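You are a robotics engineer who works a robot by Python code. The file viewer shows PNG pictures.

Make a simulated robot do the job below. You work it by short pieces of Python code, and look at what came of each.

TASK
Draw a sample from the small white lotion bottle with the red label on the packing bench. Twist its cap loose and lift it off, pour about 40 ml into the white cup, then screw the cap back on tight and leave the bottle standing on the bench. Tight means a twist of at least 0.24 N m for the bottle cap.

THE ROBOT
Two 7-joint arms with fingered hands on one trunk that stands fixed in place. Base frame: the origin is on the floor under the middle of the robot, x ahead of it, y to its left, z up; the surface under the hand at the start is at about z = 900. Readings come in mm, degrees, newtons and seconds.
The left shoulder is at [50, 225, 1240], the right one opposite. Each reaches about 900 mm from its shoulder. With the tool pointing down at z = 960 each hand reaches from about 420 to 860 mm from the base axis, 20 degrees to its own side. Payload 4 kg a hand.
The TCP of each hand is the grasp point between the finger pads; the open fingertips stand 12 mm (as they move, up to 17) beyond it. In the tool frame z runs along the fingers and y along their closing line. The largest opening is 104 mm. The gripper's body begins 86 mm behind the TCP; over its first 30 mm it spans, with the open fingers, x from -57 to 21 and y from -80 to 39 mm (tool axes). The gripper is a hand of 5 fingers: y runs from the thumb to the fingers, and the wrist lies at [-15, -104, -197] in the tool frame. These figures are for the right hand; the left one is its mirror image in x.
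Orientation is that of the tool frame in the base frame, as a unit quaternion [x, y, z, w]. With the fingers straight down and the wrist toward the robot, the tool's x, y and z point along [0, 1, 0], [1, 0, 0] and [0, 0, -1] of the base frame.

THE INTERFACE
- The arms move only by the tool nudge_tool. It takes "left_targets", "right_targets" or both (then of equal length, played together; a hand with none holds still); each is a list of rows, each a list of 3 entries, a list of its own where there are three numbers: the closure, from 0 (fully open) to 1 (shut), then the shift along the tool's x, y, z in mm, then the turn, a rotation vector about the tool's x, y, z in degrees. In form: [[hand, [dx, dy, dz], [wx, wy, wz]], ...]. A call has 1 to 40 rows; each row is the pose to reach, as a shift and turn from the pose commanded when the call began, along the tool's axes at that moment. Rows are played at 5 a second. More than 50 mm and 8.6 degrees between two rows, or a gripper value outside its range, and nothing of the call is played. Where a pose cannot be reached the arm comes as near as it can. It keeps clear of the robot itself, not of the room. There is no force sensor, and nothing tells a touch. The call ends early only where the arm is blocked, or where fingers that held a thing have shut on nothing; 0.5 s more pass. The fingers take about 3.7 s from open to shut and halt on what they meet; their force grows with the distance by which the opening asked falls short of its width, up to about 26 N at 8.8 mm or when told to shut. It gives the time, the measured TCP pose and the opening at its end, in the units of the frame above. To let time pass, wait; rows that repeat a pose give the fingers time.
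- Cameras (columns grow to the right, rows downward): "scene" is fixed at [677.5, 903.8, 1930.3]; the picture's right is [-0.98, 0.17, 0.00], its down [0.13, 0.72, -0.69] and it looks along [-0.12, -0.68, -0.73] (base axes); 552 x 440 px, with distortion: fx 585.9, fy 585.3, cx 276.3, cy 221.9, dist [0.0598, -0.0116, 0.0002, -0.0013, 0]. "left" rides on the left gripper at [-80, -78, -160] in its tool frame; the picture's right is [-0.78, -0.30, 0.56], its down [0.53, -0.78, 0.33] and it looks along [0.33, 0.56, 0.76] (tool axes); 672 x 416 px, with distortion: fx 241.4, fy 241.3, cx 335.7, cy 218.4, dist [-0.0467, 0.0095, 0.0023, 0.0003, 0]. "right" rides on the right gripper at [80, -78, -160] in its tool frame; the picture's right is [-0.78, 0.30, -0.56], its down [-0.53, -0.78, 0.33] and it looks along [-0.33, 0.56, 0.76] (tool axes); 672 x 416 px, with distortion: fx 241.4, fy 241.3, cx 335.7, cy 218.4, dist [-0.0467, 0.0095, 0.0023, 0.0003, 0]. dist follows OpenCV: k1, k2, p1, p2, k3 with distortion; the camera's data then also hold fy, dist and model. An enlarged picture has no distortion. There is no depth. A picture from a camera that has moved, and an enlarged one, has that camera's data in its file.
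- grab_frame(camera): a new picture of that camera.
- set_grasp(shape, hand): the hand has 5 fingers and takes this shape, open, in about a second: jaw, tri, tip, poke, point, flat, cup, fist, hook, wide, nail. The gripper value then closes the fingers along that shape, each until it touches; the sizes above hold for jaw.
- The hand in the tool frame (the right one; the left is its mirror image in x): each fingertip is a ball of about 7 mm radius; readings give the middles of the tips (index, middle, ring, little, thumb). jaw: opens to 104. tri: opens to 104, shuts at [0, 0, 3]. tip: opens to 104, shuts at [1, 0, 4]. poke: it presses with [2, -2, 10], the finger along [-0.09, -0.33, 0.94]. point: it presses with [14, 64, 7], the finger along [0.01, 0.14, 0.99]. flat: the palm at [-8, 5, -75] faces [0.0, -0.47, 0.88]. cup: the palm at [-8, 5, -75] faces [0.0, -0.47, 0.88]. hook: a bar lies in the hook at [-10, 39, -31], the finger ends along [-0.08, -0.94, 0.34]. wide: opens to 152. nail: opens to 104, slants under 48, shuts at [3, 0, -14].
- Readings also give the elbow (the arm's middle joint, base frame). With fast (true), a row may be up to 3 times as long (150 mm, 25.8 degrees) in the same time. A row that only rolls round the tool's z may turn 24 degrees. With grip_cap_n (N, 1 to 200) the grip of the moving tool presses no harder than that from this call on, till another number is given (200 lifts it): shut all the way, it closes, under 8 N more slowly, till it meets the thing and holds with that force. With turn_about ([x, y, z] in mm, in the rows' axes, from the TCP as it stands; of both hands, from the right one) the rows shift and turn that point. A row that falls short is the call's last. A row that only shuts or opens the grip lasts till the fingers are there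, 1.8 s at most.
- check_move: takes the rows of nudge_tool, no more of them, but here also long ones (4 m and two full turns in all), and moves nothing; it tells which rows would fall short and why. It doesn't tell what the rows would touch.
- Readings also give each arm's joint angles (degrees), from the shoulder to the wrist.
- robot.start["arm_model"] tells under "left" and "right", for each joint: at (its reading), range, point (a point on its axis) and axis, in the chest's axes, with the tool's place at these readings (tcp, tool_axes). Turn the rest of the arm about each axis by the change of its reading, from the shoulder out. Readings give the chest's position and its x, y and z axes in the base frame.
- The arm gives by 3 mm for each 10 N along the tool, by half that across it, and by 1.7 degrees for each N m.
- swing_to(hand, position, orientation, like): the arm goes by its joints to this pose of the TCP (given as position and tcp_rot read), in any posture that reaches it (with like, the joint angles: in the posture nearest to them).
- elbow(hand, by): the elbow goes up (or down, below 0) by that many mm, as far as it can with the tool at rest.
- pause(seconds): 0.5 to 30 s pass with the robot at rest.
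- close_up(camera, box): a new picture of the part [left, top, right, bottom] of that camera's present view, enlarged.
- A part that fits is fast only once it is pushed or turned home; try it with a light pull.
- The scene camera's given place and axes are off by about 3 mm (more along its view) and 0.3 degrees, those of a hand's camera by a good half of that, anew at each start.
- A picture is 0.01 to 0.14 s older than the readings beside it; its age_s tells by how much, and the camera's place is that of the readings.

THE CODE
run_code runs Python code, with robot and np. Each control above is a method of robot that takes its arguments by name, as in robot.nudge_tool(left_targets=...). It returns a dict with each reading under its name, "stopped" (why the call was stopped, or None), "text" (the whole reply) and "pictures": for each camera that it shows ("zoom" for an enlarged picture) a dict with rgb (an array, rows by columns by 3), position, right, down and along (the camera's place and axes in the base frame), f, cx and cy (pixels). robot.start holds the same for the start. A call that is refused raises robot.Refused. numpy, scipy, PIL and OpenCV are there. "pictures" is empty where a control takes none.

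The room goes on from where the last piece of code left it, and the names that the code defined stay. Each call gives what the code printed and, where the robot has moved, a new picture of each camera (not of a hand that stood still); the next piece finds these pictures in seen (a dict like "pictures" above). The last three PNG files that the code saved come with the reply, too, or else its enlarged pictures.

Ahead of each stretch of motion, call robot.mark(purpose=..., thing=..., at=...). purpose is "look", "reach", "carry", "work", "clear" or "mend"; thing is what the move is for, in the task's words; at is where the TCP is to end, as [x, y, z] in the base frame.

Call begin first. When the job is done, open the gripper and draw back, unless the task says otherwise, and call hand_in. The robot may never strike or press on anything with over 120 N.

Request:
begin()

```text
The code runs in /workdir/runs/start0.
t: 0.0
left_position: [420.4, 350.9, 1290.1]
left_tcp_rot: [0.593, 0.805, 0.0, 0.0]
left_finger_gap: 103.7
left_shape: jaw
left_fingertips: [[-5.5, 57.2, 2.9], [10.4, 59.0, 3.8], [28.5, 60.2, -0.5], [43.2, 57.1, -19.4], [0.0, -59.3, 1.9]]
left_joint angles: [-1.7, 114.9, 35.3, 119.0, 97.4, -83.6, 57.6]
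left_elbow: [71.4, 540.0, 1397.9]
right_position: [640.0, -0.3, 1201.8]
right_tcp_rot: [0.592, 0.806, 0.0, 0.0]
right_finger_gap: 103.6
right_shape: jaw
right_fingertips: [[6.2, 58.4, 3.0], [-11.4, 58.9, 4.3], [-27.1, 58.6, 0.3], [-43.0, 56.7, -18.8], [-0.6, -58.7, 2.5]]
right_joint angles: [86.9, 13.2, -57.0, 79.3, 54.7, -92.7, 37.4]
right_elbow: [395.2, -285.7, 1231.5]
chest position: [-0.0, 1.0, 1240.7]
chest axes: [[1.0, 0.0, 0.0], [0.0, 1.0, 0.0], [0.0, 0.0, 1.0]]
at 0 s; pictures: scene, right, left
```

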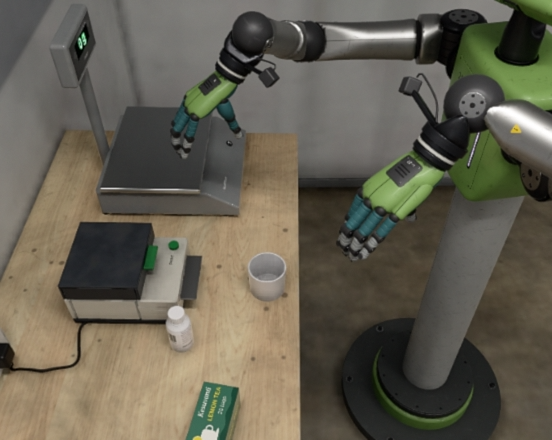

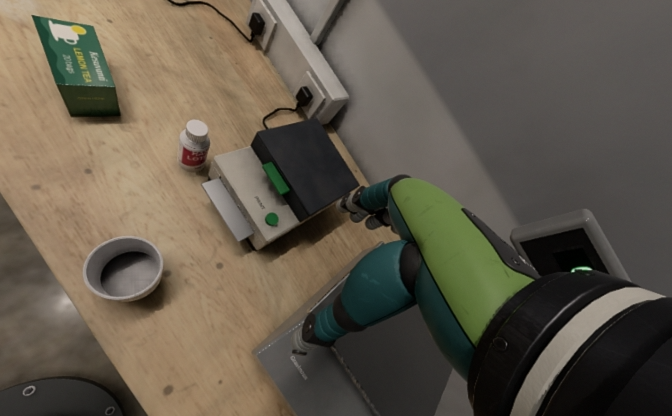

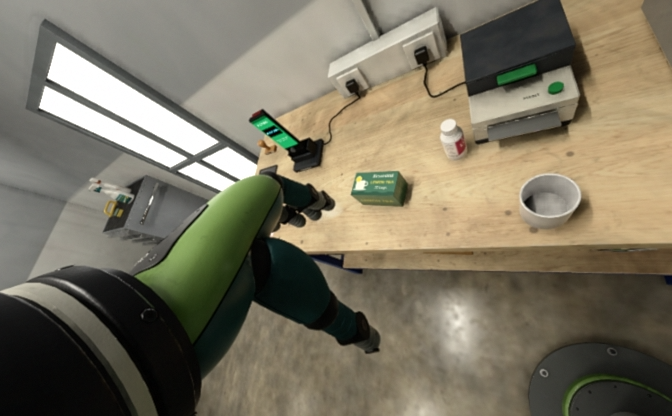

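```python
import json
s=robot.start
print(s.keys())
print(s['arm_model'])
for k,p in s['pictures'].items():
    print(k,{a:b for a,b in p.items() if a!='rgb'})
z1=robot.close_up(camera='scene',box=[140,290,220,360])
z2=robot.close_up(camera='right',box=[155,110,235,180])
z3=robot.close_up(camera='left',box=[415,105,495,170])
for z in (z1,z2,z3):
    print(z['text']); print({a:b for a,b in z['pictures']['zoom'].items() if a!='rgb'}, z['pictures']['zoom']['rgb'].shape)
```

```text
dict_keys(['stopped', 'text', 't', 'left_position', 'left_tcp_rot', 'left_finger_gap', 'left_shape', 'left_fingertips', 'left_joint angles', 'left_elbow', 'right_position', 'right_tcp_rot', 'right_finger_gap', 'right_shape', 'right_fingertips', 'right_joint angles', 'right_elbow', 'chest position', 'chest axes', 'pictures', 'arm_model'])
{'left': {'at': [-1.7, 114.87, 35.28, 119.04, 97.37, -83.63, 57.57], 'range': [[-66.0, 170.0], [-23.0, 147.0], [-147.0, 147.0], [2.0, 144.0], [-164.0, 164.0], [-115.0, 115.0], [-172.0, 172.0]], 'point': [[50.0, 155.0, 0.0], [50.0, 225.0, 0.0], [51.3, 320.3, 44.1], [71.0, 537.7, 157.1], [155.4, 482.3, 193.9], [317.2, 335.8, 246.1], [348.8, 345.7, 202.2]], 'axis': [[0.0, -1.0, 0.0], [0.9996, 0.0, -0.0296], [-0.0124, -0.9072, -0.4204], [0.5554, 0.3434, -0.7574], [-0.721, 0.6527, -0.2327], [-0.4823, -0.7138, -0.5078], [-0.5745, -0.1799, 0.7985]], 'slides': [False, False, False, False, False, False, False], 'tcp': [421.4, 352.7, 48.9], 'tool_axes': [[-0.2995, 0.9541, -0.0006], [0.9541, 0.2995, 0.0003], [0.0004, -0.0005, -1.0]]}, 'right': {'at': [86.92, 13.23, -57.0, 79.26, 54.69, -92.65, 37.42], 'range': [[-66.0, 170.0], [-23.0, 147.0], [-147.0, 147.0], [2.0, 144.0], [-164.0, 164.0], [-115.0, 115.0], [-172.0, 172.0]], 'point': [[50.0, -155.0, 0.0], [50.0, -225.0, 0.0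], [152.1, -249.0, -5.5], [394.6, -288.8, -7.7], [455.0, -216.1, 43.7], [544.3, -45.7, 159.1], [575.9, -35.8, 115.1]], 'axis': [[0.0, -1.0, 0.0], [-0.0538, 0.0, -0.9986], [0.972, -0.2289, -0.0523], [-0.0794, -0.5302, 0.8442], [0.3982, 0.7595, 0.5144], [0.6999, -0.6141, 0.3648], [0.5739, 0.1794, -0.7991]], 'slides': [False, False, False, False, False, False, False], 'tcp': [639.4, -0.2, -38.2], 'tool_axes': [[-0.2975, 0.9547, 0.0007], [0.9547, 0.2975, -0.0007], [-0.0009, 0.0004, -1.0]]}}
scene {'position': array([ 677.5,  903.8, 1930.3]), 'right': array([-0.985 ,  0.1723,  0.    ]), 'down': array([ 0.1252,  0.7159, -0.6868]), 'along': array([-0.1184, -0.6766, -0.7268]), 'f': 585.9, 'cx': 276.3, 'cy': 221.9, 'fy': 585.3, 'dist': array([ 0.0598, -0.0116,  0.0002, -0.0013,  0.    ]), 'model': 'radial', 'age_s': 0.057}
right {'position': array([ 541.6,   53.7, 1361.7]), 'right': array([ 0.5138, -0.6529,  0.5566]), 'down': array([-0.5831, -0.7416, -0.3317]), 'along': array([ 0.6293, -0.1541, -0.7617]), 'f': 241.4, 'cx': 335.7, 'cy': 218.4, 'fy': 241.3, 'dist': array([-0.0467,  0.0095,  0.0023,  0.0003,  0.    ]), 'model': 'radial', 'age_s': 0.044}
left {'position': array([ 371. ,  254.2, 1449.2]), 'right': array([-0.049 , -0.8301, -0.5554]), 'down': array([-0.9014,  0.2763, -0.3335]), 'along': array([ 0.4303,  0.4843, -0.7618]), 'f': 241.4, 'cx': 335.7, 'cy': 218.4, 'fy': 241.3, 'dist': array([-0.0467,  0.0095,  0.0023,  0.0003,  0.    ]), 'model': 'radial', 'age_s': 0.027}
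6.34 times; it has an f, cx and cy of its own
{'position': array([ 677.5,  903.8, 1930.3]), 'right': array([-0.985 ,  0.1723,  0.    ]), 'down': array([ 0.1252,  0.7159, -0.6868]), 'along': array([-0.1184, -0.6766, -0.7268]), 'f': 3716.1, 'cx': 883.7, 'cy': -430.2, 'age_s': 0.057} (443, 552, 3)
5.63 times; it has an f, cx and cy of its own
{'position': array([ 541.6,   53.7, 1361.7]), 'right': array([ 0.5138, -0.6529,  0.5566]), 'down': array([-0.5831, -0.7416, -0.3317]), 'along': array([ 0.6293, -0.1541, -0.7617]), 'f': 1360.1, 'cx': 1149.8, 'cy': 635.1, 'age_s': 0.044} (416, 672, 3)
6.07 times; it has an f, cx and cy of its own
{'position': array([ 371. ,  254.2, 1449.2]), 'right': array([-0.049 , -0.8301, -0.5554]), 'down': array([-0.9014,  0.2763, -0.3335]), 'along': array([ 0.4303,  0.4843, -0.7618]), 'f': 1465.8, 'cx': -404.8, 'cy': 712.4, 'age_s': 0.027} (416, 672, 3)
at 0 s; pictures: 002_zoom.png, 003_zoom.png, 004_zoom.png
```

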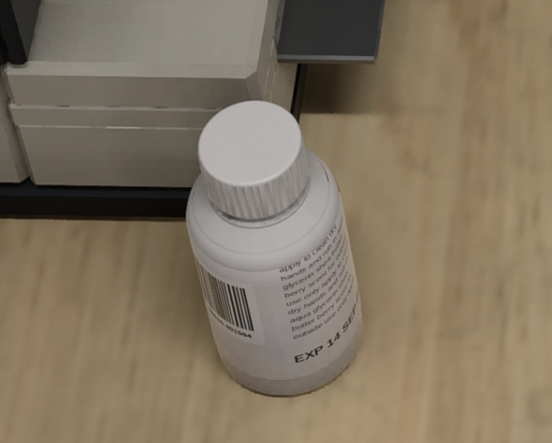

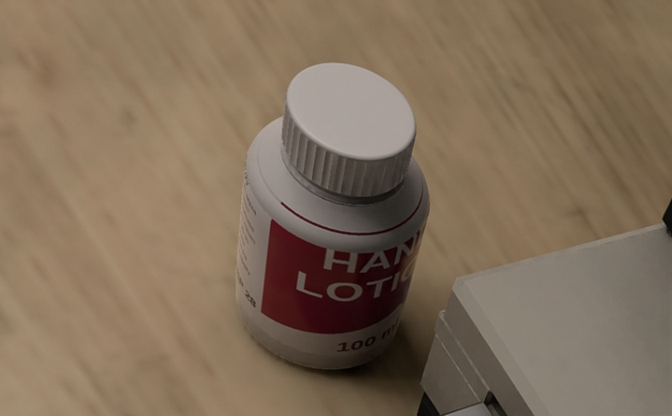

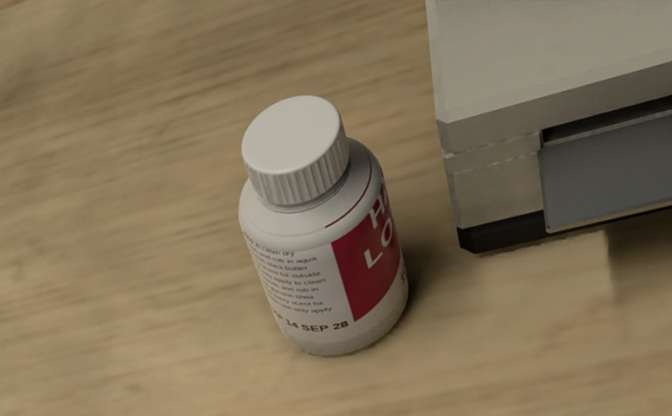

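```python
import cv2
from PIL import Image
from scipy.spatial.transform import Rotation as Rot, Slerp
from scipy.optimize import least_squares
np.set_printoptions(precision=2,suppress=True,linewidth=150)
def camR(p):
    R=np.array([p['right'],p['down'],p['along']],float)
    u,_,vt=np.linalg.svd(R); return u@vt
def Kof(p): return np.array([[p['f'],0,p['cx']],[0,p.get('fy',p['f']),p['cy']],[0,0,1.]])
def ray(p,u,v):
    d=np.array(p.get('dist',np.zeros(5)),float)
    xy=cv2.undistortPoints(np.array([[[u,v]]],float),Kof(p),d)[0,0]
    r=camR(p).T@np.array([xy[0],xy[1],1]); return np.array(p['position'],float),r/np.linalg.norm(r)
def proj(p,X):
    X=np.atleast_2d(np.array(X,float))
    Xc=(X-np.array(p['position']))@camR(p).T
    d=np.array(p.get('dist',np.zeros(5)),float)
    return cv2.projectPoints(Xc,np.zeros(3),np.zeros(3),Kof(p),d)[0][:,0]
def tri(obs):
    A=np.zeros((3,3));b=np.zeros(3);rs=[]
    for p,u,v in obs:
        o,r=ray(p,u,v);M=np.eye(3)-np.outer(r,r);A+=M;b+=M@o;rs.append((o,M))
    X=np.linalg.solve(A,b)
    return X,[round(float(np.linalg.norm(M@(X-o))),1) for o,M in rs]
def onz(p,u,v,z):
    o,r=ray(p,u,v);return o+r*(z-o[2])/r[2]
B1,B2,B3=[z['pictures']['zoom'] for z in (z1,z2,z3)]
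print(tri([(B1,250,142),(B2,351,110),(B3,291,134)]))
c1=robot.close_up(camera='scene',box=[227,240,307,310])['pictures']['zoom']
c2=robot.close_up(camera='right',box=[70,225,180,315])['pictures']['zoom']
c3=robot.close_up(camera='left',box=[500,160,600,240])['pictures']['zoom']
```

```text
(array([ 750.48,  244.48, 1005.18]), [4.1, 3.5, 0.6])
at 0 s; pictures: 005_zoom.png, 006_zoom.png, 007_zoom.png
```

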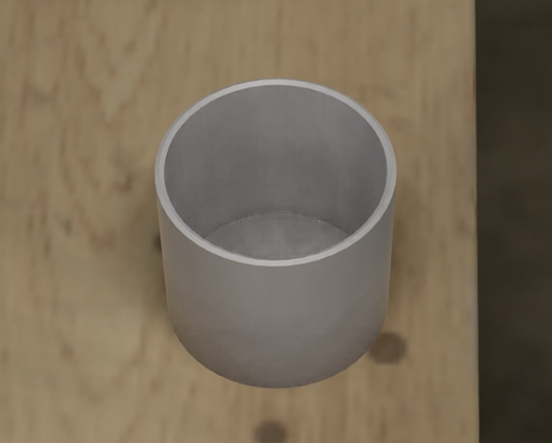

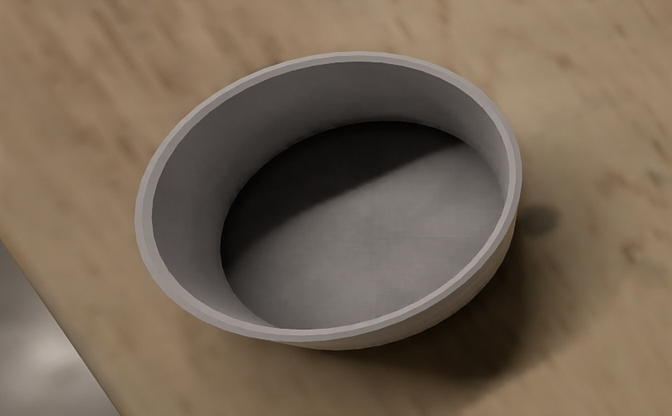

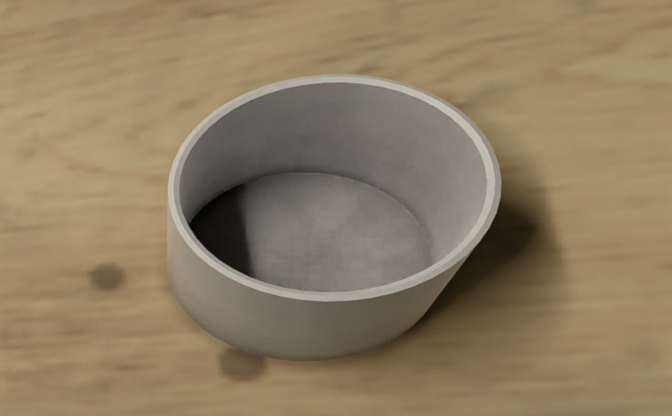

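```python
print('knots',tri([(c1,387,348),(c3,242,365)]),tri([(c1,270,432),(c3,105,276)]))
def fitcirc(obs,x0,z=None):
    def f(x):
        zz=x[2] if z is None else z
        return [np.linalg.norm(onz(p,u,v,zz)[:2]-x[:2])-x[3] for p,pts in obs for u,v in pts]
    r=least_squares(f,x0); x=r.x.copy()
    if z is not None: x[2]=z
    return x,np.abs(r.fun).max()
o1=(c1,[(155,171),(396,171),(276,79),(276,266)]);o2=(c2,[(136,215),(521,172),(355,51),(295,341)]);o3=(c3,[(168,195),(501,183),(340,74),(330,300)])
for o in ([o1,o2,o3],[o2,o3],[o1,o3],[o1,o2]): print('cup rim',fitcirc(o,[560,150,970,40]))
k1=(B1,[(198,144),(302,141),(250,100),(250,186)]);k2=(B2,[(286,97),(416,123),(335,63),(365,159)]);k3=(B3,[(242,148),(341,121),(305,95),(275,174)])
for o in ([k1,k2,k3],[k2,k3],[k1,k3],[k1,k2]): print('cap top',fitcirc(o,[750,244,1000,15]))
m1=(B1,[(225,368),(250,388),(290,396),(330,384),(358,352)]);m2=(B2,[(243,325),(275,355),(325,370),(365,363),(390,342)]);m3=(B3,[(295,342),(330,355),(370,346),(400,320)])
for o in ([m1,m2,m3],[m2,m3]): print('bottle base',fitcirc(o,[750,244,900,23]))
n1=(c1,[(175,335),(220,376),(276,388),(330,378),(375,338)]);n3=(c3,[(180,300),(230,345),(310,360),(370,349),(415,322)])
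print('cup base',fitcirc([n1,n3],[560,150,900,40]))
S=s['pictures']
Image.fromarray(S['scene']['rgb']).resize((1380,1100),Image.LANCZOS).save('a.png')
Image.fromarray(S['left']['rgb']).resize((1344,832),Image.LANCZOS).save('b.png')
Image.fromarray(S['right']['rgb']).resize((1344,832),Image.LANCZOS).save('c.png')
```

```text
knots (array([526.89, 162.76, 897.32]), [3.2, 3.2]) (array([572.35, 191.79, 899.67]), [3.1, 3.1])
cup rim (array([558.52, 136.21, 969.66,  39.99]), np.float64(4.615989225955197))
cup rim (array([556.34, 137.1 , 970.24,  39.79]), np.float64(0.6904752240866898))
cup rim (array([560.23, 134.83, 967.45,  40.18]), np.float64(2.951520926533121))
cup rim (array([559.24, 135.91, 970.74,  39.89]), np.float64(3.880446877863875))
cap top (array([ 750.5 ,  244.19, 1005.31,   15.58]), np.float64(3.7819866398316773))
cap top (array([ 747.3 ,  244.43, 1006.58,   15.31]), np.float64(1.1543497737322443))
cap top (array([ 752.31,  243.62, 1004.6 ,   15.58]), np.float64(2.5498190020910396))
cap top (array([ 750.75,  243.7 , 1005.91,   15.66]), np.float64(3.868643787184279))
bottle base (array([750.03, 243.86, 903.21,  24.47]), np.float64(4.2506892703379116))
bottle base (array([745.63, 243.38, 905.53,  23.  ]), np.float64(1.395291631783678))
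cup base (array([561.03, 134.91, 905.76,  42.05]), np.float64(3.880030692835902))
at 0 s; pictures: a.png, b.png, c.png
```

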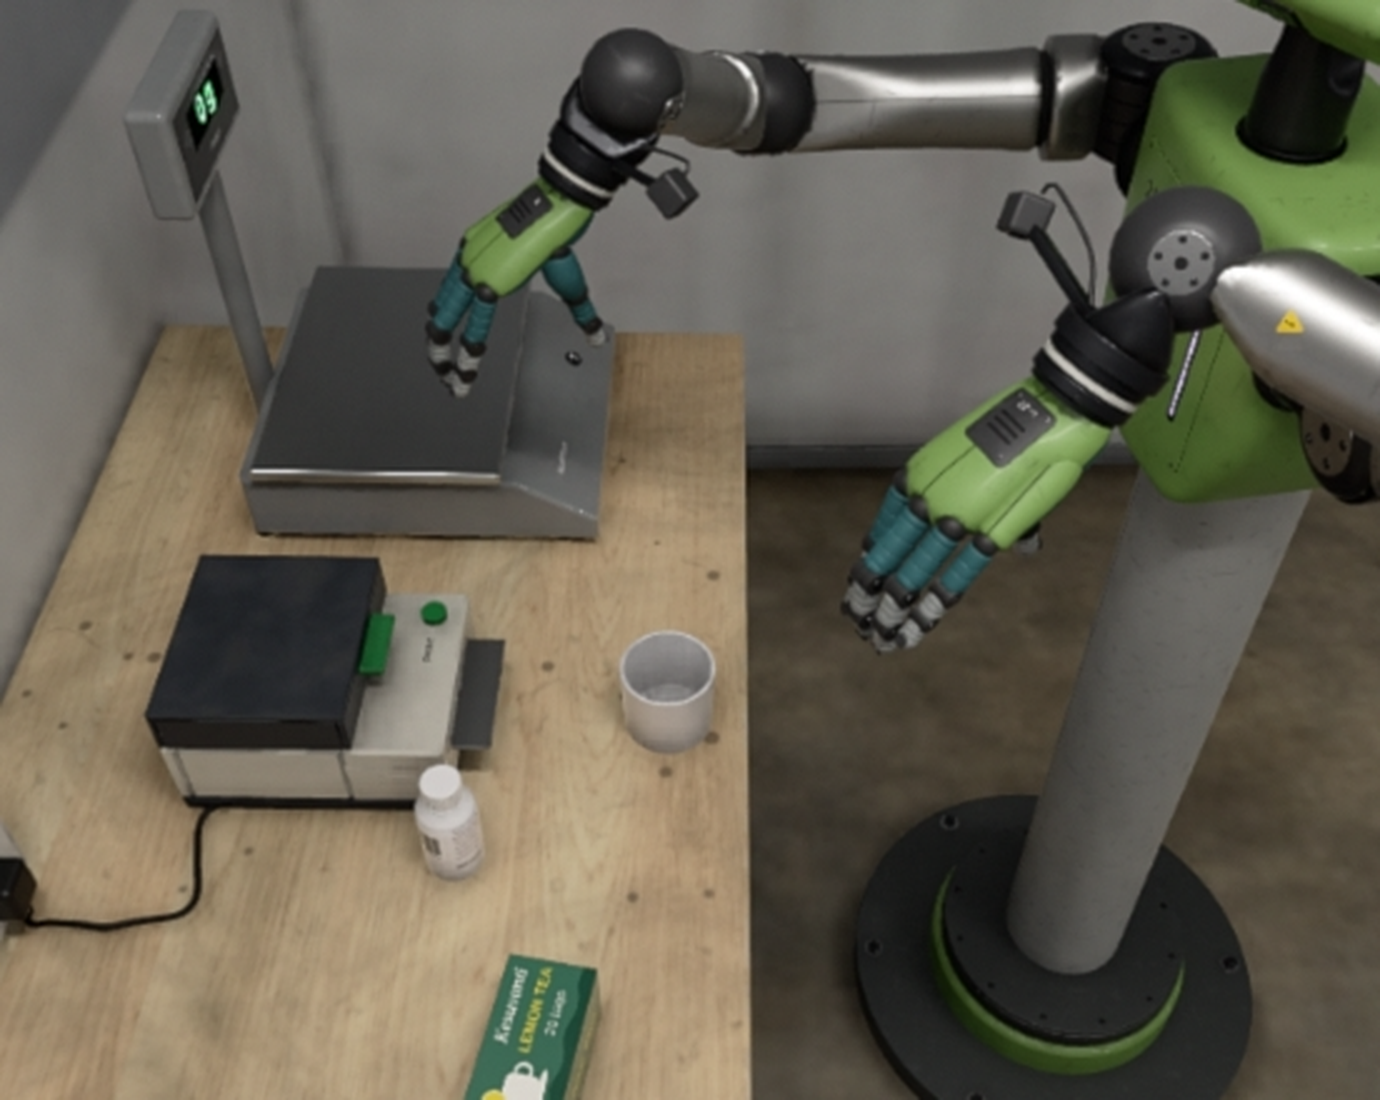

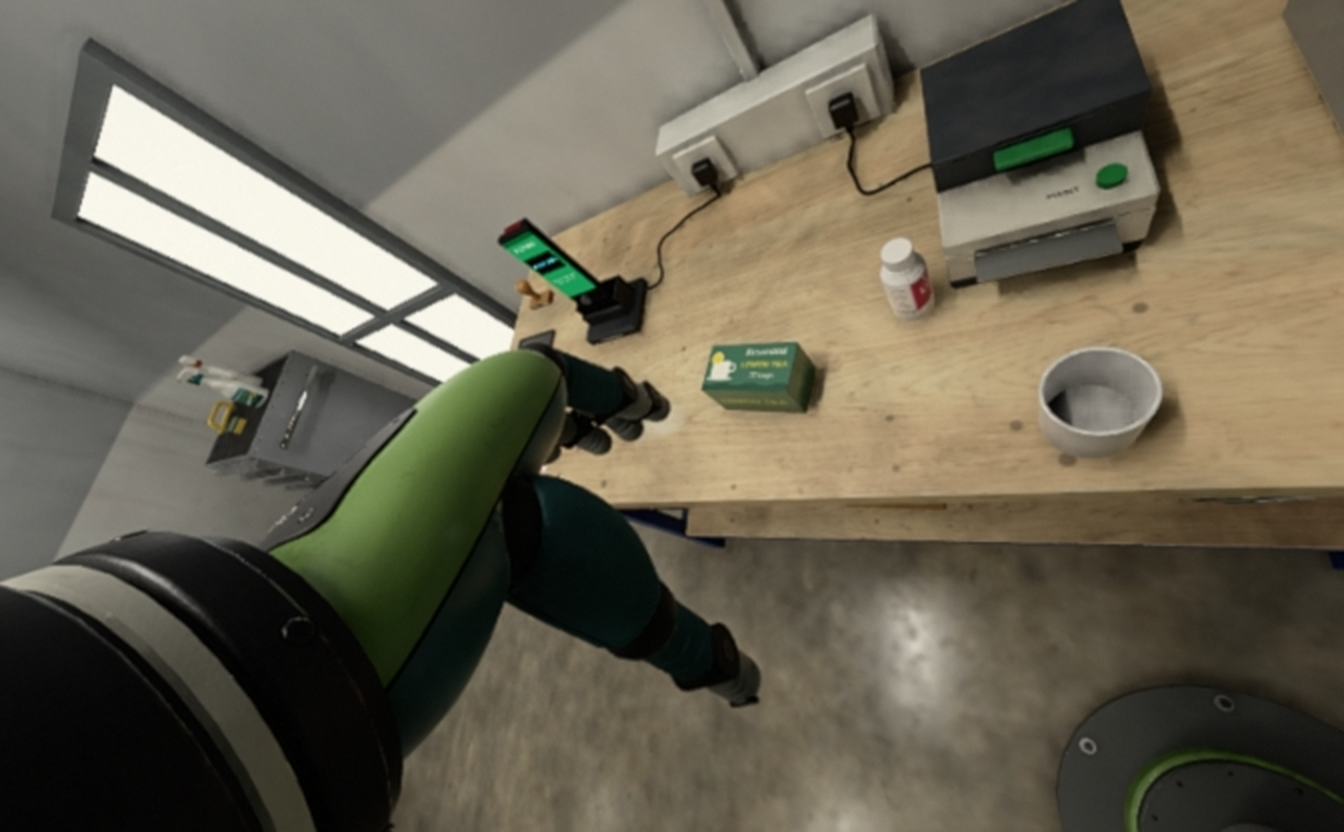

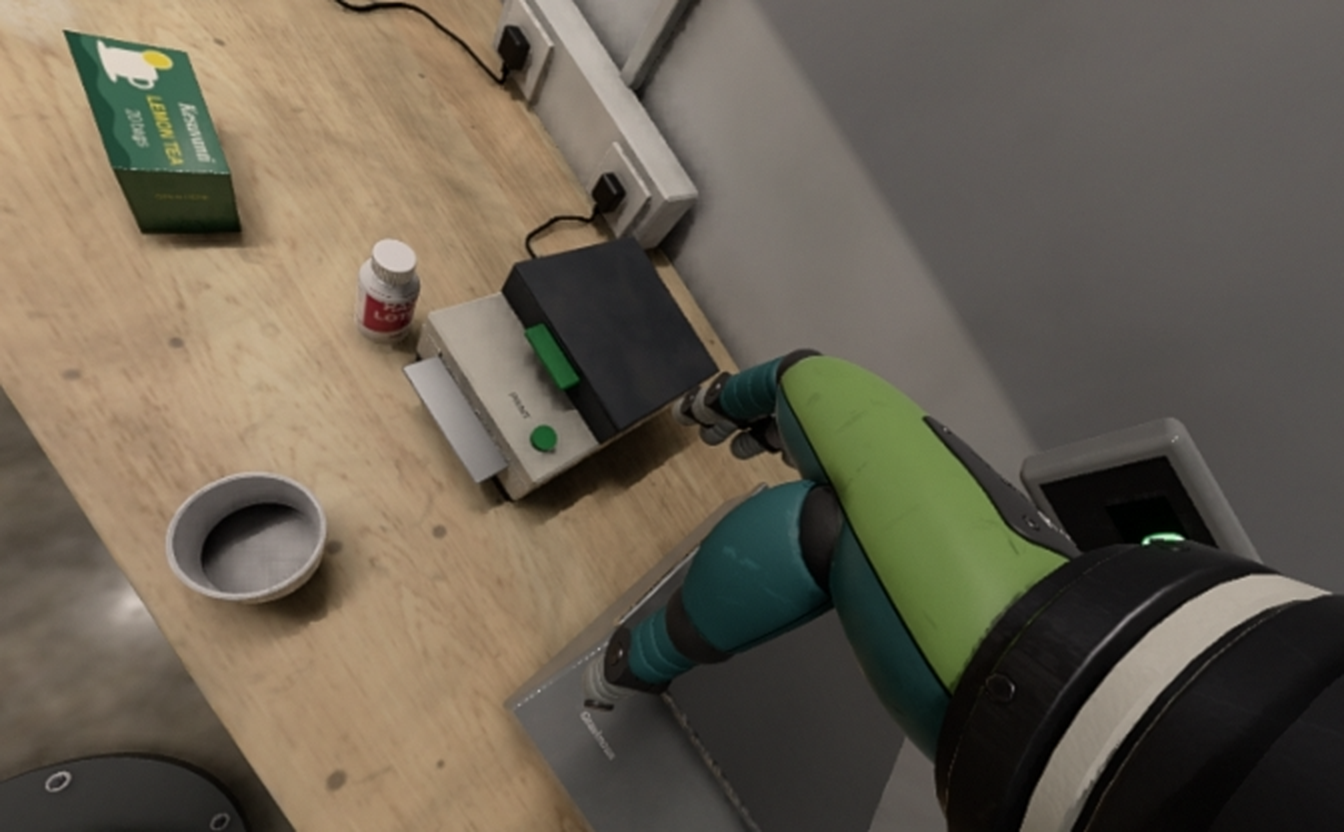

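```python
Sc,Sl,Sr=S['scene'],S['left'],S['right']
def sc(u,v): return (Sc,(u+.5)/2.5-.5,(v+.5)/2.5-.5)
def sl(u,v): return (Sl,(u+.5)/2-.5,(v+.5)/2-.5)
def sr(u,v): return (Sr,(u+.5)/2-.5,(v+.5)/2-.5)
print('tea top near-right',tri([sc(597,968),sl(785,389),sr(113,168)]))
print('tea top far-right',tri([sc(511,955),sl(798,342),sr(230,174)]))
print('tea top near-left',tri([sl(702,390),sr(64,30)]))
print('tea bottom near-right',tri([sl(805,412),sr(141,233)]))
print('printer top corner',tri([sc(446,755),sl(945,250),sr(429,313)]))
print('tray corner',tri([sc(491,749),sl(979,282),sr(404,368)]))
print('tray corner2',tri([sc(504,641),sl(1124,251),sr(477,482)]))
print('button',tri([sc(433,611),sl(1112,174),sr(544,438)]))
print('knot',tri([sc(547,666),sl(1140,307),sr(438,531)]),tri([sl(1140,307),sr(438,531)]))
print('knot2',tri([sc(632,897),sl(889,418),sr(176,342)]),tri([sl(889,418),sr(176,342)]))
print('scale corner',onz(*sc(597,536),900),onz(*sc(256,534),900))
print('edge',onz(*sc(748,600),900),onz(*sc(751,1050),900),onz(*sl(900,497),900))
h1=robot.close_up(camera='scene',box=[155,10,300,165])['pictures']['zoom']
h2=robot.close_up(camera='scene',box=[320,70,510,270])['pictures']['zoom']
h3=robot.close_up(camera='left',box=[230,160,420,360])['pictures']['zoom']
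```

```text
tea top near-right (array([653.68, 397.44, 970.87]), [3.2, 2.3, 3.8])
tea top far-right (array([712.74, 374.64, 967.48]), [3.2, 0.6, 2.9])
tea top near-left (array([694.73, 508.89, 968.17]), [1.0, 1.0])
tea bottom near-right (array([652.08, 399.35, 900.72]), [2.6, 2.6])
printer top corner (array([748.64, 201.56, 980.4 ]), [2.5, 1.8, 1.1])
tray corner (array([713.5 , 181.47, 952.52]), [3.4, 0.9, 2.6])
tray corner2 (array([692.  ,  68.11, 951.03]), [5.0, 2.2, 3.9])
button (array([747.65,  59.14, 990.04]), [5.4, 0.4, 5.0])
knot (array([656.67,  60.61, 900.19]), [5.6, 0.9, 4.8]) (array([651.1 ,  62.82, 907.48]), [0.9, 0.9])
knot2 (array([616.06, 305.3 , 900.46]), [4.4, 2.0, 3.2]) (array([614.11, 306.36, 899.66]), [1.4, 1.4])
scale corner [596.35 -97.18 900.  ] [ 923.07 -156.97  900.  ]
edge [467.27  10.64 900.  ] [552.41 441.81 900.  ] [522.56 317.22 900.  ]
at 0 s; pictures: 008_zoom.png, 009_zoom.png, 010_zoom.png
```

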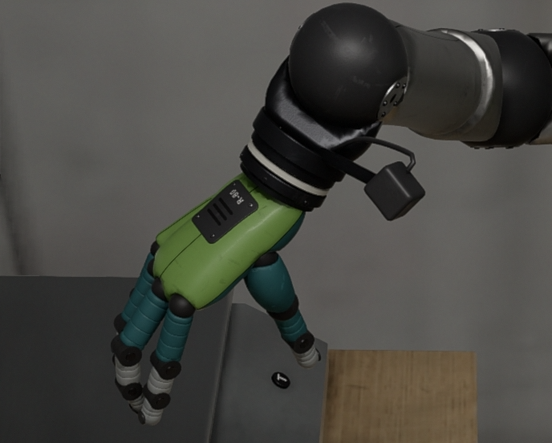

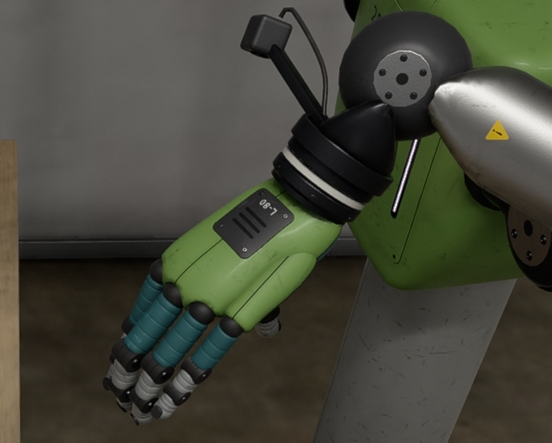

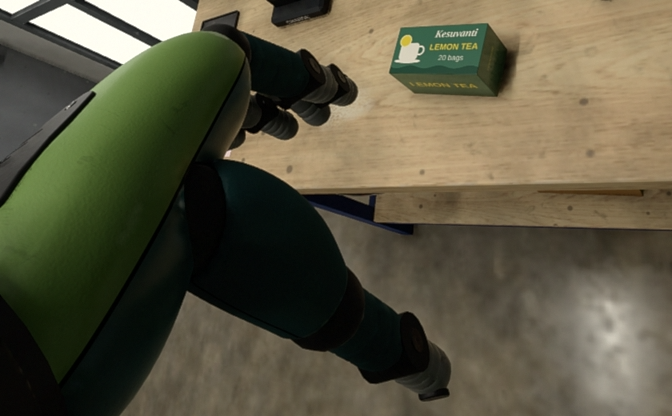

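```python
AM=s['arm_model'];CH=np.array([0,0,1240.])
def fk(h,q,allp=False):
    m=AM[h];R=np.eye(3);t=np.zeros(3);pts=[]
    for i in range(7):
        p=np.array(m['point'][i]);a=np.array(m['axis'][i]);a=a/np.linalg.norm(a)
        pts.append(R@p+t+CH)
        Ri=Rot.from_rotvec(a*np.radians(q[i]-m['at'][i])).as_matrix()
        t=R@(p-Ri@p)+t;R=R@Ri
    P=R@np.array(m['tcp'])+t+CH;RR=R@np.array(m['tool_axes']).T
    return (P,RR,pts) if allp else (P,RR)
def ik(h,P,R,q0,w=0.02):
    rg=np.array(AM[h]['range']);q0=np.clip(np.array(q0,float),rg[:,0]+2.1,rg[:,1]-2.1)
    def f(q):
        p,r=fk(h,q)
        return np.r_[p-P,3*np.degrees(Rot.from_matrix(r@R.T).as_rotvec()),w*(q-q0)]
    r=least_squares(f,q0,bounds=(rg[:,0]+2,rg[:,1]-2))
    return r.x,np.linalg.norm(r.fun[:6])
def Rz(a): return Rot.from_euler('z',a,degrees=True).as_matrix()
def Rax(ax,a): ax=np.array(ax,float);return Rot.from_rotvec(ax/np.linalg.norm(ax)*np.radians(a)).as_matrix()
def Rside(yaw,pitch):
    p=np.radians(pitch)
    z=np.array([np.cos(p),0,-np.sin(p)]);y=np.array([0,1.,0]);x=np.cross(y,z)
    return Rz(yaw)@np.array([x,y,z]).T
def Rdown(yaw): return Rz(yaw)@np.array([[0,1,0],[1,0,0],[0,0,-1.]]).T
qL=np.array(s['left_joint angles']);qR=np.array(s['right_joint angles'])
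for yaw in (-35,-45,-55):
  for pitch in (10,18):
    q,e=ik('left',np.array([747,244,957.]),Rside(yaw,pitch),[30,30,0,60,0,0,0])
    print(yaw,pitch,q,round(e,1),fk('left',q,True)[2][3],fk('left',q,True)[2][5])
for P in ([560,20,1005],[540,20,1100],[600,240,1005],[560,137,1130],[560,60,1100]):
    out=[]
    for d in (1,-1):
        q=qR.copy()
        for yaw in range(20,20+d*200,d*10):
            q2,e=ik('right',np.array(P,float),Rdown(yaw),q)
            if e>1.5: break
            q=q2
        out.append((yaw-d*10,q.round()))
    print(P,out)
```

```text
-35 10 [ 25.15 -10.18  21.2   80.25  24.51 -24.81  41.87] 0.0 [213.87 170.23 934.96] [525.87 271.37 976.5 ]
-35 18 [ 27.78 -13.35  24.39  82.86  12.   -33.4   43.88] 0.0 [225.78 152.2  945.54] [ 529.66  268.71 1003.7 ]
-45 10 [ 24.44   3.14  10.28  76.93  42.75 -26.82  40.33] 0.0 [212.49 247.71 930.18] [533.98 309.34 976.51]
-45 18 [ 26.5   -0.46  14.35  79.79  29.24 -36.3   42.9 ] 0.0 [223.56 227.11 935.41] [ 537.25  306.07 1003.71]
-55 10 [ 27.34   8.5    8.94  71.12  63.09 -33.63  24.63] 0.0 [226.36 279.78 942.01] [548.55 345.33 976.53]
-55 18 [ 28.27   9.29   7.46  74.32  48.95 -38.29  34.5 ] 0.0 [230.89 284.02 945.55] [ 551.21  341.54 1003.72]
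[560, 20, 1005] [(200, array([  96.,  -18., -135.,   25.,  146., -113., -164.])), (-120, array([  99.,  -15., -122.,   42.,  116., -111.,  170.]))]
[540, 20, 1100] [(200, array([ 112.,  -16., -143.,   38.,  162., -113., -163.])), (-130, array([ 117.,  -20., -145.,   45.,  150., -110.,  170.]))]
[600, 240, 1005] [(90, array([ 80., -21., -65.,  26.,  88., -68., -50.])), (0, array([ 84., -21., -89.,  50.,  48., -78.,  75.]))]
[560, 137, 1130] [(140, array([  93.,  -21.,  -53.,   16.,   94., -109.,  -95.])), (-60, array([ 104.,  -21.,  -96.,   49.,   77., -113.,  123.]))]
[560, 60, 1100] [(160, array([  95.,  -10.,  -87.,   28.,  124., -113., -114.])), (-100, array([ 110.,  -20., -123.,   43.,  115., -113.,  151.]))]
at 0 s; pictures: none, as the robot has not moved
```

```python
def circ(c,r,ax=(0,0,1),n=72):
    ax=np.array(ax,float);ax/=np.linalg.norm(ax);a=np.cross(ax,[1,0,0.] if abs(ax[0])<.9 else [0,1.,0]);a/=np.linalg.norm(a);b=np.cross(ax,a)
    t=np.linspace(0,2*np.pi,n)[:,None];return np.array(c)+r*(np.cos(t)*a+np.sin(t)*b)
def overlay(p,curves,name,k=2,dots=True):
    im=cv2.resize(np.ascontiguousarray(p['rgb']),None,fx=k,fy=k,interpolation=cv2.INTER_CUBIC)
    cols=[(255,0,0),(0,255,0),(0,128,255),(255,255,0),(255,0,255),(0,255,255)]
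    for i,c in enumerate(curves):
        uv=(proj(p,c)+.5)*k-.5
        for u,v in uv:
            if abs(u)<1e4 and abs(v)<1e4: cv2.circle(im,(int(round(u)),int(round(v))),1,cols[i%6],-1)
    Image.fromarray(im).save(name)
for p,k,n in ((B1,k1,'a.png'),(B2,k2,'b.png'),(B3,k3,'c.png')):
    x,_=fitcirc([k],[750,244,1000,15],z=1005);print(x)
    overlay(p,[circ([x[0],x[1],z],r) for z,r in ((1005,15.4),(988,15.6),(970,23.4),(960,23.4),(903,23.4))],n)
```

```text
[ 754.07  241.93 1005.     15.52]
[ 747.04  244.82 1005.     15.24]
[ 749.96  245.   1005.     15.42]
at 0 s; pictures: a.png, b.png, c.png
```

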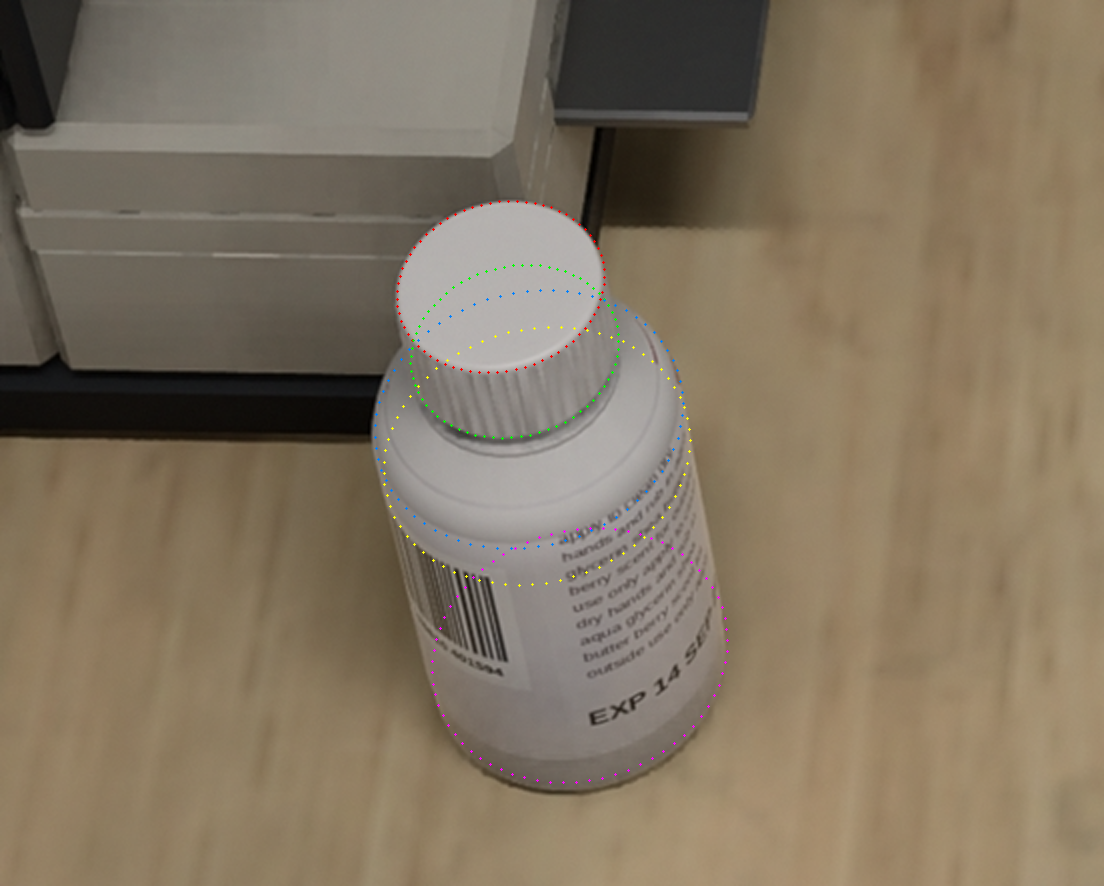

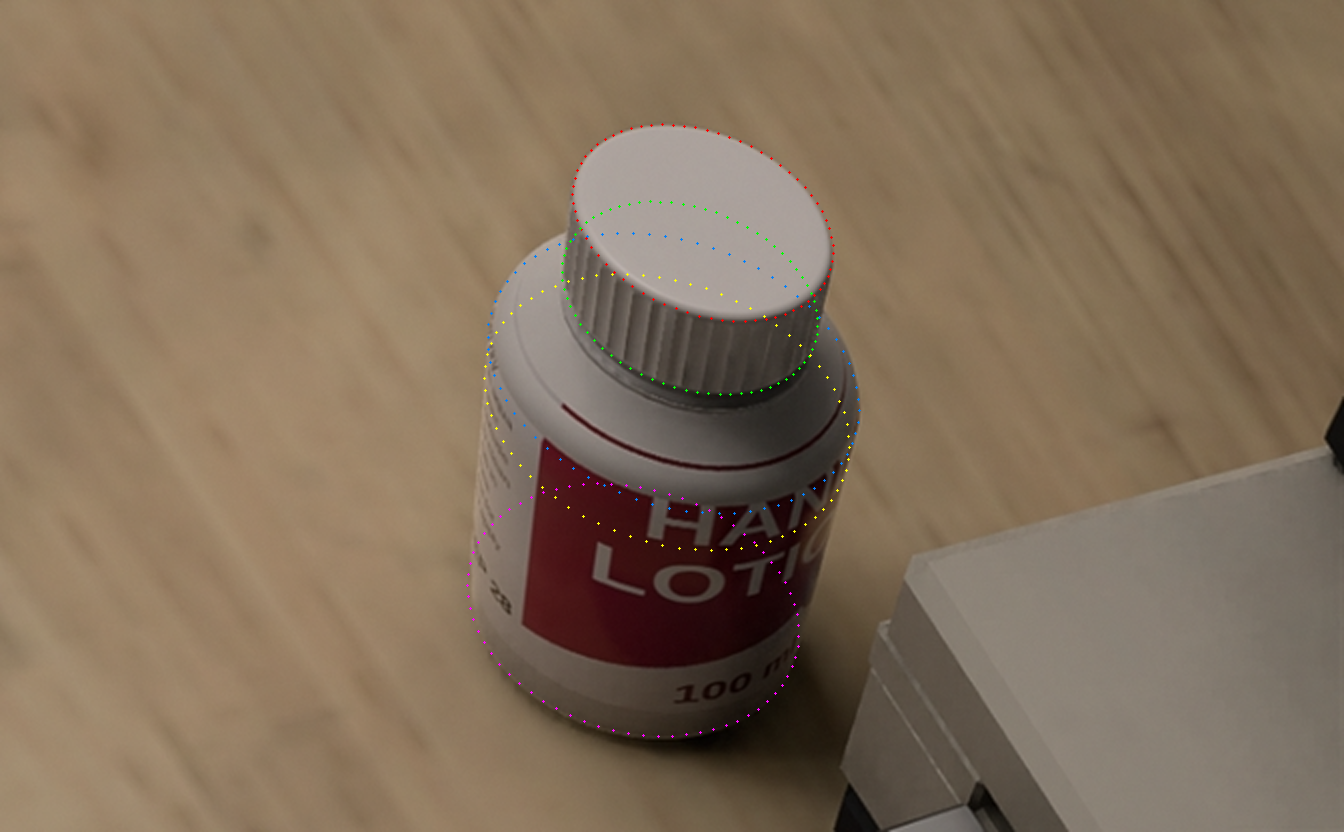

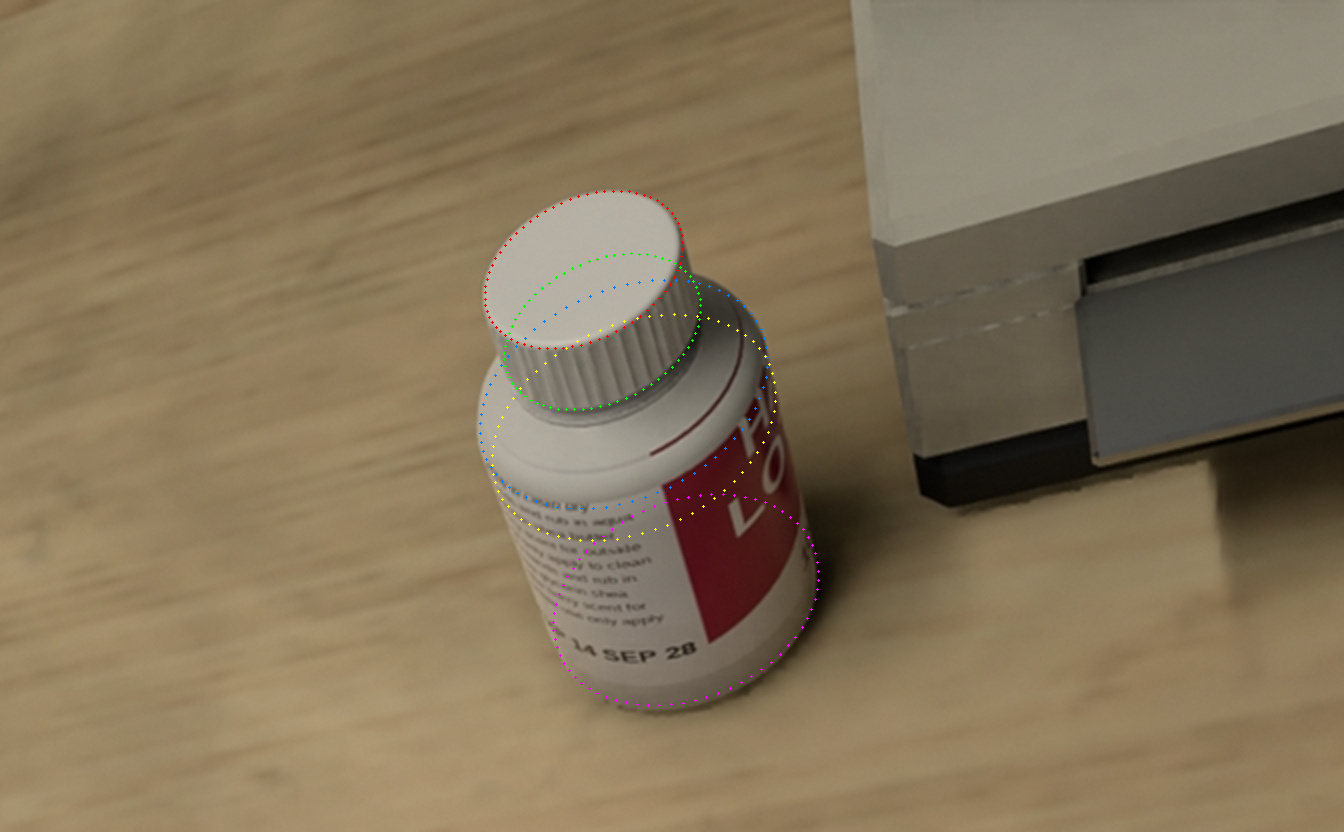

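```python
def meas(r,h): return np.array(r[h+'_position'],float),Rot.from_quat(r[h+'_tcp_rot']).as_matrix()
CMD={h:meas(s,h) for h in('left','right')};GR={'left':0.,'right':0.};last=s
def torows(h,poses):
    P0,R0=CMD[h]
    return [[float(g),[float(a) for a in R0.T@(P-P0)],[float(a) for a in np.degrees(Rot.from_matrix(R0.T@R).as_rotvec())]] for P,R,g in poses]
def steps(h,poses):
    P0,R0=CMD[h];m=[0,0]
    for P,R,g in poses:
        m=[max(m[0],np.linalg.norm(P-P0)),max(m[1],np.degrees(Rot.from_matrix(R0.T@R).magnitude()))];P0,R0=P,R
    return np.round(m,1)
def ease(n,a=0.25):
    t=(np.arange(n)+.5)/n;v=np.minimum(1,np.minimum(t,1-t)/a+.15);c=np.cumsum(v);return c/c[-1]
def bez(pts,u):
    pts=[np.array(p,float) for p in pts]
    while len(pts)>1: pts=[a*(1-u)+b*u for a,b in zip(pts[:-1],pts[1:])]
    return pts[0]
def seg(A,B,n,g0,g1=None,via=(),us=None):
    g1=g0 if g1 is None else g1
    sl_=Slerp([0,1],Rot.from_matrix([A[1],B[1]]))
    return [(bez([A[0],*via,B[0]],u),sl_(min(u,1)).as_matrix(),g0+(g1-g0)*u) for u in (ease(n) if us is None else us)]
def check(**kw):
    r=robot.check_move(**{h+'_targets':torows(h,p) for h,p in kw.items()});print(r['text']);return r
def report(r,hs=('left','right')):
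    print('t',r['t'],'stopped',r['stopped'])
    for h in hs:
        P,R=meas(r,h)
        print(h,P,'dP',P-CMD[h][0],'dR',np.degrees(Rot.from_matrix(R@CMD[h][1].T).as_rotvec()),'gap',r[h+'_finger_gap'])
        print('   q',r[h+'_joint angles'],'elbow',r[h+'_elbow']);print('   tips',np.array(r[h+'_fingertips']).tolist())
def go(left=None,right=None,quiet=False,**kw):
    global last
    d={h:p for h,p in(('left',left),('right',right)) if p is not None}
    r=robot.nudge_tool(**{h+'_targets':torows(h,p) for h,p in d.items()},**kw)
    for h,p in d.items(): CMD[h]=(p[-1][0].copy(),p[-1][1].copy());GR[h]=p[-1][2]
    last=r
    if r['stopped']: print('STOPPED',r['text'])
    if not quiet: report(r,tuple(d))
    return r
BOT=np.array([748.,244.5,955]);YG,PG=-45,13
RG=Rside(YG,PG);fw=Rz(YG)@[1,0,0]
PRE=BOT-45*fw+[0,0,70]
pl=seg(CMD['left'],(PRE,RG),16,0,0.25,via=[[600,330,1200]])
print(steps('left',pl))
r=check(left=pl+seg((PRE,RG),(BOT,RG),6,.25))
print(r.keys())
```

```text
[32.   6.2]
left hand would fall short: row 13, 14, 15, 16, 17, 18, 19, 20, 21, 22 (row 13: joint 1, 7 at its end (1 is at the shoulder); short by 33.0 mm and 6.0 degrees; another posture of the arm reaches the last pose)
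left fingertips at the last pose, as now bent (base frame): [[793.0, 285.0, 959.0], [792.0, 288.0, 942.0], [787.0, 294.0, 927.0], [770.0, 307.0, 916.0], [709.0, 204.0, 954.0]]
dict_keys(['stopped', 'text', 'left hand would fall short', 'left fingertips at the last pose, as now bent (base frame)', 'pictures'])
at 0 s; pictures: scene
```

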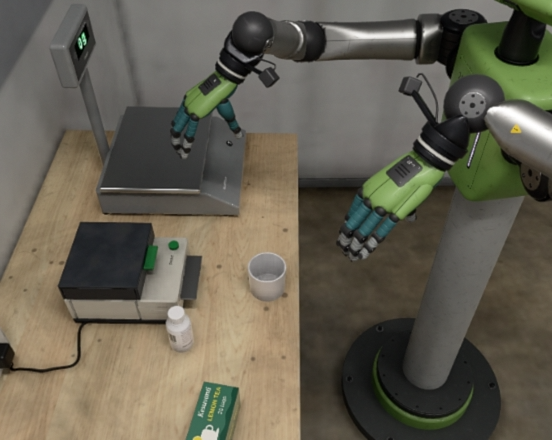

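```python
for q0 in ([25,10,10,80,45,-30,35],[25,30,-5,85,65,-35,30]):
    qpre,e=ik('left',PRE,RG,q0);print(qpre,e)
    for u in np.linspace(0,1,11):
        P,R,pts=fk('left',qL+(qpre-qL)*u,True)
        print(round(u,1),P.round(),'z',R[:,2],'elbow',pts[3].round(),'wrist',pts[5].round())
```

```text
[ 24.22   3.8   15.23  91.38  32.91 -42.99  49.46] 0.009166596438342261
0.0 [ 422.  353. 1289.] z [ 0. -0. -1.] elbow [  71.  538. 1397.] wrist [ 317.  336. 1486.]
0.1 [ 450.  390. 1290.] z [ 0.15 -0.16 -0.98] elbow [  65.  562. 1334.] wrist [ 318.  398. 1470.]
0.2 [ 476.  427. 1280.] z [ 0.28 -0.29 -0.91] elbow [  65.  574. 1268.] wrist [ 321.  454. 1439.]
0.3 [ 502.  460. 1260.] z [ 0.4  -0.39 -0.83] elbow [  72.  573. 1200.] wrist [ 328.  498. 1396.]
0.4 [ 528.  484. 1229.] z [ 0.5  -0.47 -0.73] elbow [  84.  558. 1135.] wrist [ 340.  529. 1342.]
0.5 [ 556.  495. 1190.] z [ 0.58 -0.52 -0.63] elbow [ 101.  530. 1076.] wrist [ 358.  543. 1283.]
0.6 [ 587.  490. 1147.] z [ 0.63 -0.56 -0.53] elbow [ 122.  491. 1024.] wrist [ 382.  539. 1222.]
0.7 [ 620.  465. 1103.] z [ 0.67 -0.6  -0.44] elbow [146. 442. 982.] wrist [ 411.  515. 1165.]
0.8 [ 654.  421. 1065.] z [ 0.69 -0.63 -0.36] elbow [170. 384. 952.] wrist [ 443.  473. 1115.]
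0.9 [ 687.  357. 1037.] z [ 0.7  -0.66 -0.29] elbow [192. 321. 934.] wrist [ 475.  414. 1077.]
1.0 [ 716.  276. 1025.] z [ 0.69 -0.69 -0.22] elbow [211. 253. 930.] wrist [ 504.  341. 1055.]
[ 23.11   8.72  10.14  91.38  32.78 -40.1   56.21] 0.018338255192203577
0.0 [ 422.  353. 1289.] z [ 0. -0. -1.] elbow [  71.  538. 1397.] wrist [ 317.  336. 1486.]
0.1 [ 451.  389. 1288.] z [ 0.15 -0.16 -0.98] elbow [  66.  562. 1337.] wrist [ 320.  397. 1469.]
0.2 [ 478.  426. 1277.] z [ 0.28 -0.29 -0.92] elbow [  65.  574. 1273.] wrist [ 325.  451. 1437.]
0.3 [ 505.  457. 1255.] z [ 0.39 -0.39 -0.83] elbow [  71.  574. 1209.] wrist [ 333.  494. 1394.]
0.4 [ 532.  481. 1224.] z [ 0.49 -0.47 -0.74] elbow [  82.  561. 1146.] wrist [ 346.  524. 1341.]
0.5 [ 561.  491. 1185.] z [ 0.57 -0.52 -0.64] elbow [  98.  537. 1088.] wrist [ 365.  537. 1283.]
0.6 [ 591.  484. 1142.] z [ 0.62 -0.56 -0.54] elbow [ 117.  502. 1036.] wrist [ 388.  533. 1223.]
0.7 [ 624.  460. 1100.] z [ 0.66 -0.6  -0.45] elbow [139. 457. 993.] wrist [ 416.  510. 1166.]
0.8 [ 657.  416. 1063.] z [ 0.68 -0.63 -0.37] elbow [162. 404. 960.] wrist [ 446.  469. 1117.]
0.9 [ 688.  354. 1037.] z [ 0.69 -0.66 -0.3 ] elbow [184. 345. 939.] wrist [ 476.  412. 1079.]
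1.0 [ 716.  276. 1025.] z [ 0.69 -0.69 -0.22] elbow [204. 281. 930.] wrist [ 504.  341. 1055.]
at 0 s; pictures: none, as the robot has not moved
```

```python
PRE=BOT-55*fw+[0,0,90]
qpre,e=ik('left',PRE,RG,[23,12,8,92,35,-40,56],w=0.05);print(qpre,e)
robot.mark(purpose='reach',thing='lotion bottle',at=BOT.tolist())
r=robot.swing_to(hand='left',position=PRE.tolist(),orientation=Rot.from_matrix(RG).as_quat().tolist(),like=qpre.tolist())
CMD['left']=(PRE.copy(),RG.copy());last=r
report(r)
```

```text
[ 23.25  10.69   9.84  94.28  32.26 -42.75  59.43] 0.012887101902401181
t 3.0 stopped None
left [ 708.9  282.7 1043.4] dP [-0.21 -0.69 -1.6 ] dR [-0.09  0.05 -0.02] gap 103.6
   q [31.9, 47.3, -33.5, 94.2, 10.0, -25.8, 127.7] elbow [195.6, 474.5, 1039.1]
   tips [[-5.5, 57.2, 2.9], [10.4, 59.0, 3.8], [28.5, 60.2, -0.5], [43.2, 57.1, -19.4], [0.0, -59.3, 1.9]]
right [ 640.    -0.2 1201.8] dP [0.  0.1 0. ] dR [0. 0. 0.] gap 103.6
   q [86.9, 13.2, -57.0, 79.3, 54.7, -92.7, 37.4] elbow [395.2, -285.7, 1231.5]
   tips [[6.2, 58.4, 3.0], [-11.4, 58.9, 4.3], [-27.1, 58.6, 0.3], [-43.0, 56.7, -18.8], [-0.6, -58.7, 2.5]]
at 3 s; pictures: scene, left
```

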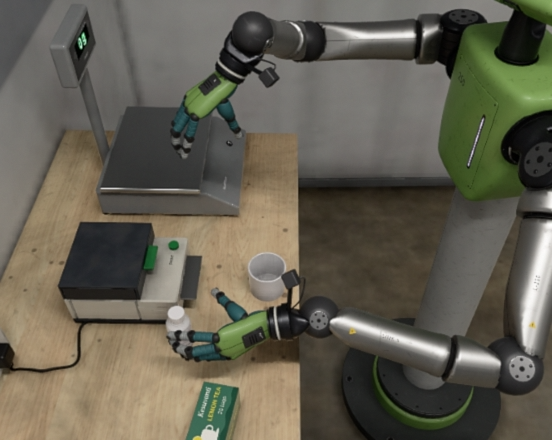

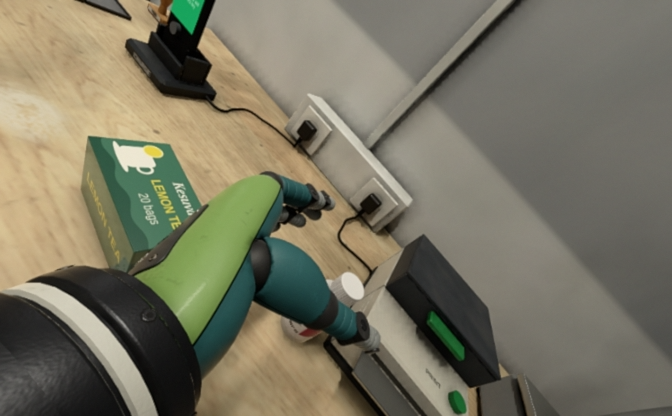

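```python
def zoom(cam,box): return robot.close_up(camera=cam,box=[int(round(b)) for b in box])['pictures']['zoom']
def tipsW(r,h):
    P,R=meas(r,h);return P+np.array(r[h+'_fingertips'])@R.T
def ballcurves(p,T,rad=7): return [circ(t,rad,t-p['position'],36) for t in T]
d3=zoom('left',[270,260,400,360]);d1=zoom('scene',[155,275,265,365]);
fr=robot.grab_frame(camera='right')['pictures']['right']
T=tipsW(last,'left');print(T,proj(fr,T))
d2=zoom('right',[130,40,290,180])
for p,n in((d1,'a.png'),(d2,'b.png'),(d3,'c.png')):
    overlay(p,[circ([748,244.5,1005],15.4),circ([748,244.5,902],23.4)]+ballcurves(p,T),n)
rPRE=last
```

```text
[[ 752.23  320.27 1048.01]
 [ 751.58  323.43 1032.31]
 [ 746.58  330.09 1015.63]
 [ 729.02  343.25 1005.56]
 [ 668.27  239.47 1043.08]] [[167.1   67.08]
 [164.84  74.06]
 [158.3   79.95]
 [140.61  80.91]
 [150.05 134.61]]
at 3 s; pictures: a.png, b.png, c.png
```

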